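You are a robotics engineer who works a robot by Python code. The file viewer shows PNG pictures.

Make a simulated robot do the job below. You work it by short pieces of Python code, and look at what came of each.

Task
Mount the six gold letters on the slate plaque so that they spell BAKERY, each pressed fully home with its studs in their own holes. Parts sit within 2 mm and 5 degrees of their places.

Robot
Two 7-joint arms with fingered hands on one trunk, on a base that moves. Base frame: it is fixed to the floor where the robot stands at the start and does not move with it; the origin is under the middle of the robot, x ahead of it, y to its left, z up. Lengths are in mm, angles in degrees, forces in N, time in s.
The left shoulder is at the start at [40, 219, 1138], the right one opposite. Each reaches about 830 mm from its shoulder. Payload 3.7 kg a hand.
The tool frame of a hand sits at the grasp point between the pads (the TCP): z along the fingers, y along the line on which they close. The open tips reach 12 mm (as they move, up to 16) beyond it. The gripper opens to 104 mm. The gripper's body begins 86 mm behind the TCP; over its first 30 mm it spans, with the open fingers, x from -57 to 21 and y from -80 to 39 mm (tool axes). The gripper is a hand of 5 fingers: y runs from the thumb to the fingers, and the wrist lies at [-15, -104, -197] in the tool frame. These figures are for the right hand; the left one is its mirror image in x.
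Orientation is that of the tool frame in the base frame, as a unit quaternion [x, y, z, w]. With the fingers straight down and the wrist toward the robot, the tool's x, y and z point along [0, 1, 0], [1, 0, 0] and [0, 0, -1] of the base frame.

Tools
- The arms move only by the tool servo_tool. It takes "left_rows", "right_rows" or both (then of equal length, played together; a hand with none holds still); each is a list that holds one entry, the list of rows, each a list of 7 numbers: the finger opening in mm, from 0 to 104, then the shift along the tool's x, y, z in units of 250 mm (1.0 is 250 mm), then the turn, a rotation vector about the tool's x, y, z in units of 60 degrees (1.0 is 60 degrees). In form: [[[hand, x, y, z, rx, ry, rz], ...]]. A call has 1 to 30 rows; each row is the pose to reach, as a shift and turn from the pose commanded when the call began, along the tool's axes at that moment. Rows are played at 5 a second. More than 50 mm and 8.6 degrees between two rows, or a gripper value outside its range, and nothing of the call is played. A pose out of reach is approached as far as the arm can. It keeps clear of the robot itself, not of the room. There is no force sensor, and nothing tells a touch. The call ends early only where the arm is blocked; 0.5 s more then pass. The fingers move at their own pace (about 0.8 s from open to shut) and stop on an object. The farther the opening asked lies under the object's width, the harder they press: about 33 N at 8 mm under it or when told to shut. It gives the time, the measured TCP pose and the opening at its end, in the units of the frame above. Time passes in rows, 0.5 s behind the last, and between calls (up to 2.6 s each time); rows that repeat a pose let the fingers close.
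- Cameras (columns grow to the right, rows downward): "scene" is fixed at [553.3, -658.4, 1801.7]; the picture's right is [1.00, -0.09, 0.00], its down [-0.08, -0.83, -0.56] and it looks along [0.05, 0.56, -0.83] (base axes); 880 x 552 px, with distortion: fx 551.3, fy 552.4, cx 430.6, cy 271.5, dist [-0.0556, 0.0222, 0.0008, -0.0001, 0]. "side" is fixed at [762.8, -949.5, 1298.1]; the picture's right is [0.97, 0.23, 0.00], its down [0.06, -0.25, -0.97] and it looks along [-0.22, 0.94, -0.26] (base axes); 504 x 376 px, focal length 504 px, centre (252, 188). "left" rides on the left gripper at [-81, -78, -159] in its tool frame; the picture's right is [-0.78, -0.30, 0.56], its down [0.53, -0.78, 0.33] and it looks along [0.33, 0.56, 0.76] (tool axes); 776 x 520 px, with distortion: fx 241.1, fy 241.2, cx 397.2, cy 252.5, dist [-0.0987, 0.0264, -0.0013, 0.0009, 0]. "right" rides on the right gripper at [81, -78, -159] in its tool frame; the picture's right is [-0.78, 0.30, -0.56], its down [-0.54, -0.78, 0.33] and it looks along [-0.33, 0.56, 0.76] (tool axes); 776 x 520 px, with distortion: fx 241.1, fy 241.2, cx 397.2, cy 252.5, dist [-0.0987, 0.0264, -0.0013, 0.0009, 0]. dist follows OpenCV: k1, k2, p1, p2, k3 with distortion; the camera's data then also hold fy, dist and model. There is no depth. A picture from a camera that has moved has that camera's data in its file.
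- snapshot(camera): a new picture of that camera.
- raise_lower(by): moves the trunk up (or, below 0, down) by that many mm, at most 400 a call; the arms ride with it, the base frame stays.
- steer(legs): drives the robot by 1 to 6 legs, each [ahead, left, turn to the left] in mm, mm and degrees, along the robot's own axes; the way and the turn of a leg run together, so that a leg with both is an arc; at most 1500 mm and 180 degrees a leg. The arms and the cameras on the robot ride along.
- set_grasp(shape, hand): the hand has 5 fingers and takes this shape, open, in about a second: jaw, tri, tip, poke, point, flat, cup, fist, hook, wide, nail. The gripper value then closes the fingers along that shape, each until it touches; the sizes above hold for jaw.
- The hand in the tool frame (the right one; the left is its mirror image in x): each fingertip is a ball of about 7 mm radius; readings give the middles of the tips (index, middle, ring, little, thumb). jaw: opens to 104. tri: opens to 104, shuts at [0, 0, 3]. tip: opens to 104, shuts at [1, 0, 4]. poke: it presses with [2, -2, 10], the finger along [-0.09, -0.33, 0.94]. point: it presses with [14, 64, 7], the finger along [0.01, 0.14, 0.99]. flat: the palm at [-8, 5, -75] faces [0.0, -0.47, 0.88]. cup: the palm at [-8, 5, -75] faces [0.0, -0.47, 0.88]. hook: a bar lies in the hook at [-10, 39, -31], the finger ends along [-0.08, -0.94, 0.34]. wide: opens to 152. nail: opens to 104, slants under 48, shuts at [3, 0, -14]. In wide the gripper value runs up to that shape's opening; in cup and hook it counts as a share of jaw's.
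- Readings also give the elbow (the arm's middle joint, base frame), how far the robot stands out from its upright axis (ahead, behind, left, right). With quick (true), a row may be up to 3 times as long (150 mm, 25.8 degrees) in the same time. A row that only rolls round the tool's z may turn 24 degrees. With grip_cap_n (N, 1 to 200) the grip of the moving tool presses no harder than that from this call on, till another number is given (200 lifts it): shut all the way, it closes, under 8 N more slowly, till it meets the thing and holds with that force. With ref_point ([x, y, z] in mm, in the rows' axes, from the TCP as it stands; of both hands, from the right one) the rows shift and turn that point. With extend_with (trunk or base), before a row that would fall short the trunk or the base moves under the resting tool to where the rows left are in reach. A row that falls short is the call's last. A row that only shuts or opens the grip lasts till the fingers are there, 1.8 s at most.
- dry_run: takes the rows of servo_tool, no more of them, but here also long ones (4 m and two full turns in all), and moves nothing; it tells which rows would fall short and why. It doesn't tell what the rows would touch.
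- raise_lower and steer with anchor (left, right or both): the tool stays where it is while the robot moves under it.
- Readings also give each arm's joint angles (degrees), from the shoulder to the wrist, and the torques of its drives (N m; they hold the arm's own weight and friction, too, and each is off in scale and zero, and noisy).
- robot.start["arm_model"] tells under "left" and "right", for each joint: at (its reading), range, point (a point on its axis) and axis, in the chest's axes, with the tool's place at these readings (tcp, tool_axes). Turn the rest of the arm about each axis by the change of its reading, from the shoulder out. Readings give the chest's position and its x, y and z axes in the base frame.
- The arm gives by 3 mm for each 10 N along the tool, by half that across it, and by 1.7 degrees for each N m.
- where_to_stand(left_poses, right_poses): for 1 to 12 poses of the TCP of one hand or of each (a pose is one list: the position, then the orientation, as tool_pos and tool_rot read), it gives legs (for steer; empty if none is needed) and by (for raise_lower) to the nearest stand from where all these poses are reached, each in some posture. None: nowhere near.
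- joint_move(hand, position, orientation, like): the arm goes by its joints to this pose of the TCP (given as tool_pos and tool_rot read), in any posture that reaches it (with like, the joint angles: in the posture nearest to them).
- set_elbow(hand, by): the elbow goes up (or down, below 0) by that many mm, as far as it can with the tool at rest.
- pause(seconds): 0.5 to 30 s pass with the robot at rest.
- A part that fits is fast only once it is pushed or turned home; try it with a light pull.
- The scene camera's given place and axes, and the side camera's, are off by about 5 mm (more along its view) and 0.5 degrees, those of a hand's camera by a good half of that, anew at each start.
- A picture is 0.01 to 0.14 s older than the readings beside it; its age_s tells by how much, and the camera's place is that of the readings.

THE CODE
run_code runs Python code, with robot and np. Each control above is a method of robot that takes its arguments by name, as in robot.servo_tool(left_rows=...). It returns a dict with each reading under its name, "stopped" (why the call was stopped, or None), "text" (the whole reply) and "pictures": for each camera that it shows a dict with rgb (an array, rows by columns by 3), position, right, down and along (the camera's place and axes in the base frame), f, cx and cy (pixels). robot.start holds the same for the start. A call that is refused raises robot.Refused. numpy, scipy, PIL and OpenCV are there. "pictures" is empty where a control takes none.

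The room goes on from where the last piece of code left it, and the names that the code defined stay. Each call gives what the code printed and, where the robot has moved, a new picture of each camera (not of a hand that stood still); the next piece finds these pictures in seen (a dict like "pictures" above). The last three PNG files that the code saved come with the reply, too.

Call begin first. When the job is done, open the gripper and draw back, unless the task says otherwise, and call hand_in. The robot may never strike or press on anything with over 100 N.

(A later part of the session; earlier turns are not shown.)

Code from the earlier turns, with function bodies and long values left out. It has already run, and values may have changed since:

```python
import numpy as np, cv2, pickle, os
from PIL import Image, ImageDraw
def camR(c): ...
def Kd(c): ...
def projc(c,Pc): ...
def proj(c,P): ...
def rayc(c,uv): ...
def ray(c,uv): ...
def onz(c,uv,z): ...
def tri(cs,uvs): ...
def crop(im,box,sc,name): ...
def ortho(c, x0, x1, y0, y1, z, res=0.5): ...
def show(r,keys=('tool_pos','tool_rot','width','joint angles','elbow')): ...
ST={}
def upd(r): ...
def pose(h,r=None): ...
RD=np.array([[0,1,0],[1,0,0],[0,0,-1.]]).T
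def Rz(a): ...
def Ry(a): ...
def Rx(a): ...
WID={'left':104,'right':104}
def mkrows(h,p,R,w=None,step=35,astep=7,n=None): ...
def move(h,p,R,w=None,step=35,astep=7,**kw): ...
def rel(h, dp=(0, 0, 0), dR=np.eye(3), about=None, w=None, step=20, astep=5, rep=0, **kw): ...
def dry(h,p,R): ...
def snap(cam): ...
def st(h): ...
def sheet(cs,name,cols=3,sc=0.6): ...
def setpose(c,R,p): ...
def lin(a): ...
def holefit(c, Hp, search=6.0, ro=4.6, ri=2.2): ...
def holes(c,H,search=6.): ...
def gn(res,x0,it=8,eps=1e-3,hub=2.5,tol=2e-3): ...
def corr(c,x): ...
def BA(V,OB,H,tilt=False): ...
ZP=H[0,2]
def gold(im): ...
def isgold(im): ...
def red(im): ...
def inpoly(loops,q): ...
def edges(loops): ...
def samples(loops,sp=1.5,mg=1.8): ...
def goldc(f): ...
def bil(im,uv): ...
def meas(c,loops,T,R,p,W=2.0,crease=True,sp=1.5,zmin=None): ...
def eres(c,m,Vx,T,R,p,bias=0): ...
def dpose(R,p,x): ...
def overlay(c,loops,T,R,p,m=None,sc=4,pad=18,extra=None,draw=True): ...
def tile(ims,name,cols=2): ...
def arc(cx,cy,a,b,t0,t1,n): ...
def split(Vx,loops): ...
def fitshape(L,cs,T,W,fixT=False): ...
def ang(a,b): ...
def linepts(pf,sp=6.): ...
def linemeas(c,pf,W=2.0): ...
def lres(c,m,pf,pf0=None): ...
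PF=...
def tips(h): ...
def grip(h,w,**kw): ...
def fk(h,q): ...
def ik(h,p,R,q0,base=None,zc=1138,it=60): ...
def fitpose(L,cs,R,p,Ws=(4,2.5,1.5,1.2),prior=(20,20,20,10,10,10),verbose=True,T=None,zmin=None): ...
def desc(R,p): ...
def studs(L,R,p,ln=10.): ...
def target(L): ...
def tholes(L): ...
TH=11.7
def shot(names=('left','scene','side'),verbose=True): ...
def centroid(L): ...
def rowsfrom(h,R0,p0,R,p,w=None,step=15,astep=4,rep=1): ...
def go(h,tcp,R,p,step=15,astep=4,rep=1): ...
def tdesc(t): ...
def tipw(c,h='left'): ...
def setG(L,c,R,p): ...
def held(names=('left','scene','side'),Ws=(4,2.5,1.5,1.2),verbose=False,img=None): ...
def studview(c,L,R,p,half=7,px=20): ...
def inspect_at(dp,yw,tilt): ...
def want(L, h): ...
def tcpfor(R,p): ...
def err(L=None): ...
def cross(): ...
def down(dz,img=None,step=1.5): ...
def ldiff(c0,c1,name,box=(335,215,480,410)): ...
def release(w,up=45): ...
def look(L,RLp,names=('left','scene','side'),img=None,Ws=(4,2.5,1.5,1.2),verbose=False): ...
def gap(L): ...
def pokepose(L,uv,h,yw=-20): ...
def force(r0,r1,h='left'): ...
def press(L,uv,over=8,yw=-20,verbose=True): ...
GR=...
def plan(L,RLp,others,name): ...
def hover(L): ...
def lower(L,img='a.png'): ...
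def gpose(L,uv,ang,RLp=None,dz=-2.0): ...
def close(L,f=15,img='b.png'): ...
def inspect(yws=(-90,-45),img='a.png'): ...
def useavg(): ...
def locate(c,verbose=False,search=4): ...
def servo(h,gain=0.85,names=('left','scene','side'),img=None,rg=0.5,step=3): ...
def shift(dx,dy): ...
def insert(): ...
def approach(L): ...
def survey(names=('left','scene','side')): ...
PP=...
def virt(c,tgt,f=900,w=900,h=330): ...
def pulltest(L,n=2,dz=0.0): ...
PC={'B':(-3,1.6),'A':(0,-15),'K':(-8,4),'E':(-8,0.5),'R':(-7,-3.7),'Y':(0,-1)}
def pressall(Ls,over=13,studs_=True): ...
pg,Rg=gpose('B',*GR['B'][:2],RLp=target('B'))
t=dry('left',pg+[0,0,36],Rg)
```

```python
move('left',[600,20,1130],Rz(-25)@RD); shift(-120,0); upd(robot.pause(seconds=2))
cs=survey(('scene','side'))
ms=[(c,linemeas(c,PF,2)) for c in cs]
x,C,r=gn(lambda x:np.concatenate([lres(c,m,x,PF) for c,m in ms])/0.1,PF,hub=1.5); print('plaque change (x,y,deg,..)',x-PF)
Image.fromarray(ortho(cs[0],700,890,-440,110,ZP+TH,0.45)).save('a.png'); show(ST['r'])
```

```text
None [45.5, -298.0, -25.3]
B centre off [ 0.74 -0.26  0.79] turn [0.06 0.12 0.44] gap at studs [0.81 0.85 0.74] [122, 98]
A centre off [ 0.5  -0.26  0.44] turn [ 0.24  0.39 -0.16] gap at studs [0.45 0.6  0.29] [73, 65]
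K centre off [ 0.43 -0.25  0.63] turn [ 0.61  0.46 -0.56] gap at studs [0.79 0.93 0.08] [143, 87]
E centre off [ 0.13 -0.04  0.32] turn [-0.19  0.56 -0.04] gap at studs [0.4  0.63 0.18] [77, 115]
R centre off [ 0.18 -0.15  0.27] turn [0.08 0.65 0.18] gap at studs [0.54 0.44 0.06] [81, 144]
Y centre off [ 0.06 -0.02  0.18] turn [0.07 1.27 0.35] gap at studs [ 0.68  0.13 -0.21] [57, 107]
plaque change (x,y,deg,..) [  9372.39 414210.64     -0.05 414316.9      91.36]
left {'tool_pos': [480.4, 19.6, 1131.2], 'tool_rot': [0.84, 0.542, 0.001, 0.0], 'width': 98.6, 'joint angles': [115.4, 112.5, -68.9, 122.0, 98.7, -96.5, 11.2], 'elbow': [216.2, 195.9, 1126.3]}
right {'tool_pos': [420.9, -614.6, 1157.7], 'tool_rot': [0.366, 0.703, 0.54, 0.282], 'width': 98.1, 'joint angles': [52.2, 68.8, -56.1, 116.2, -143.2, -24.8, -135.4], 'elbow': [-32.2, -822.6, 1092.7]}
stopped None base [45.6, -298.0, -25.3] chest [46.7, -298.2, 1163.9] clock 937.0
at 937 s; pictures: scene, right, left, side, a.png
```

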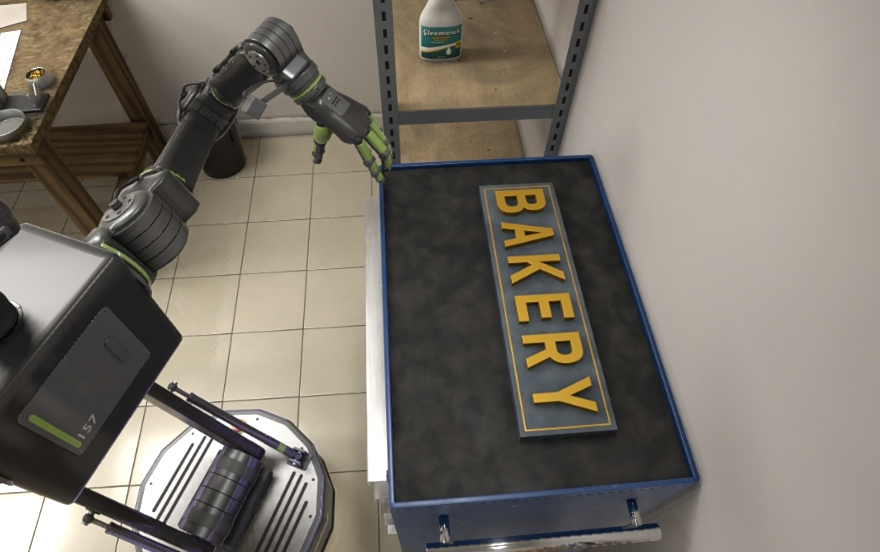

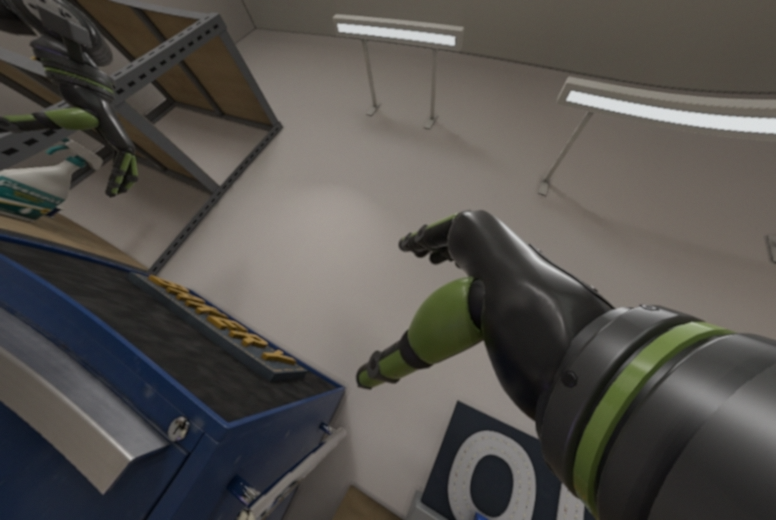

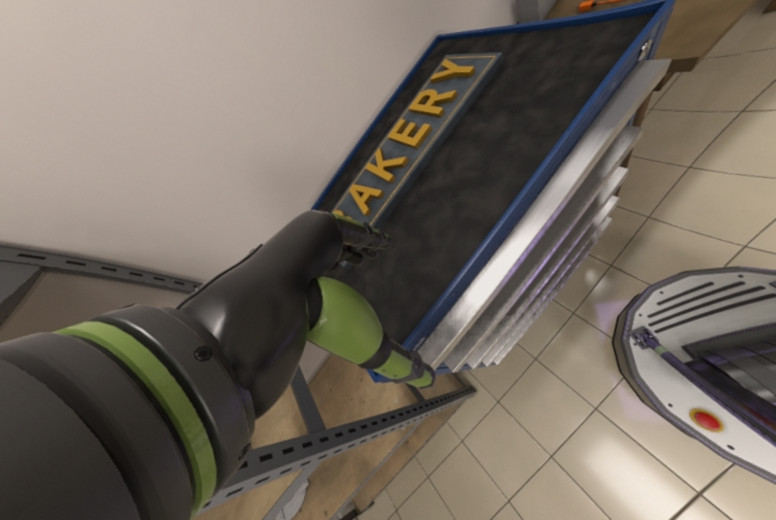

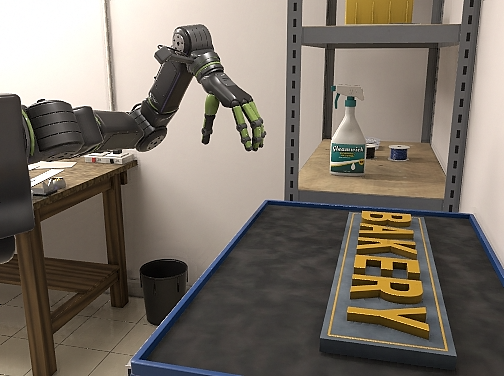

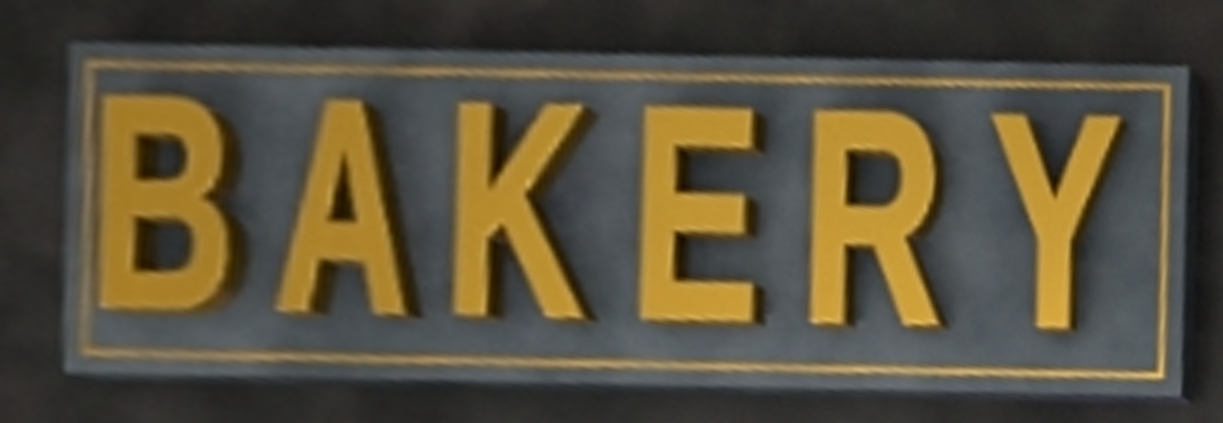

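```python
x,C,r=gn(lambda x:np.concatenate([lres(c,m,np.r_[x,PF[3:]]) for c,m in ms])/0.1,PF[:3],hub=1.5); print('plaque change (x,y,deg)',x-PF[:3],[len(m) for c,m in ms],np.sqrt(np.diag(C)))
```

```text
plaque change (x,y,deg) [-0.12 -0.11  0.01] [176, 176] [0.01 0.03 0.  ]
at 937 s; pictures: none, as the robot has not moved
```

```python
from PIL import Image
for cam in ("scene","side"):
    r = robot.snapshot(camera=cam)
    p = r["pictures"][cam]
    im = Image.fromarray(np.asarray(p["rgb"]).astype(np.uint8))
    im = im.resize((im.width*2, im.height*2), Image.LANCZOS)
    im.save(f"final_{cam}.png")
print(r["text"][:1500])
```

```text
taken
at 937 s; pictures: final_scene.png, final_side.png
```

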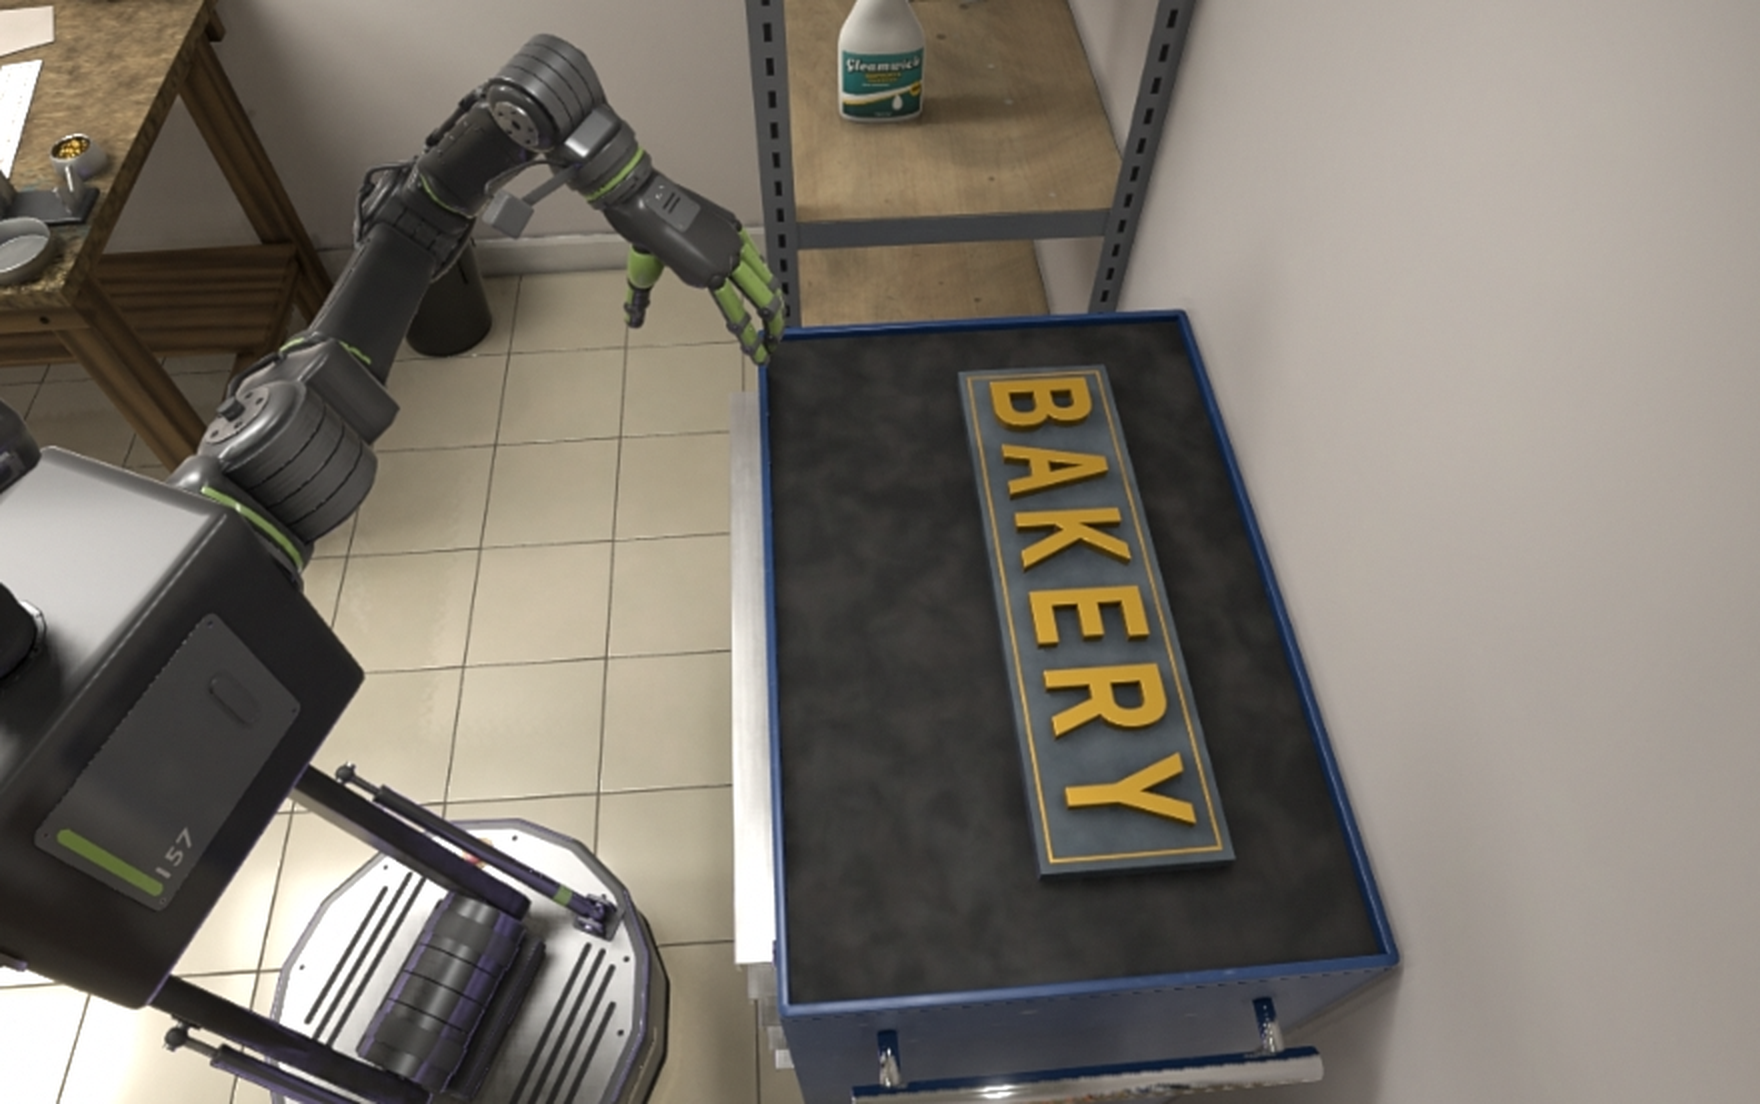

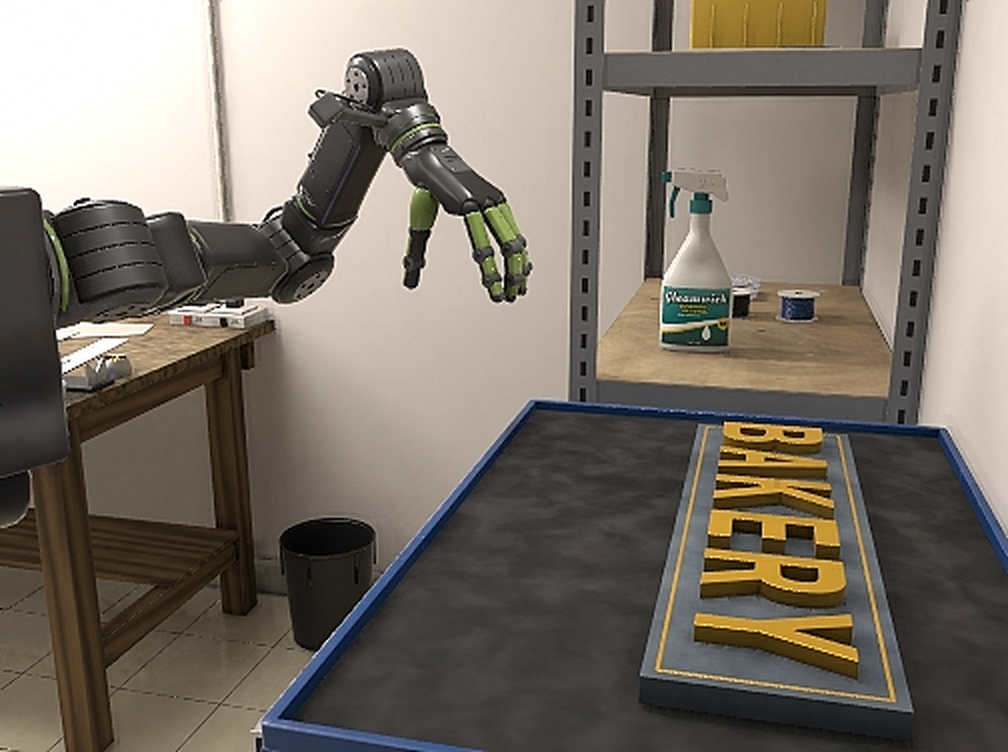

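Request:
hand_in()

```text
Handed in.
```

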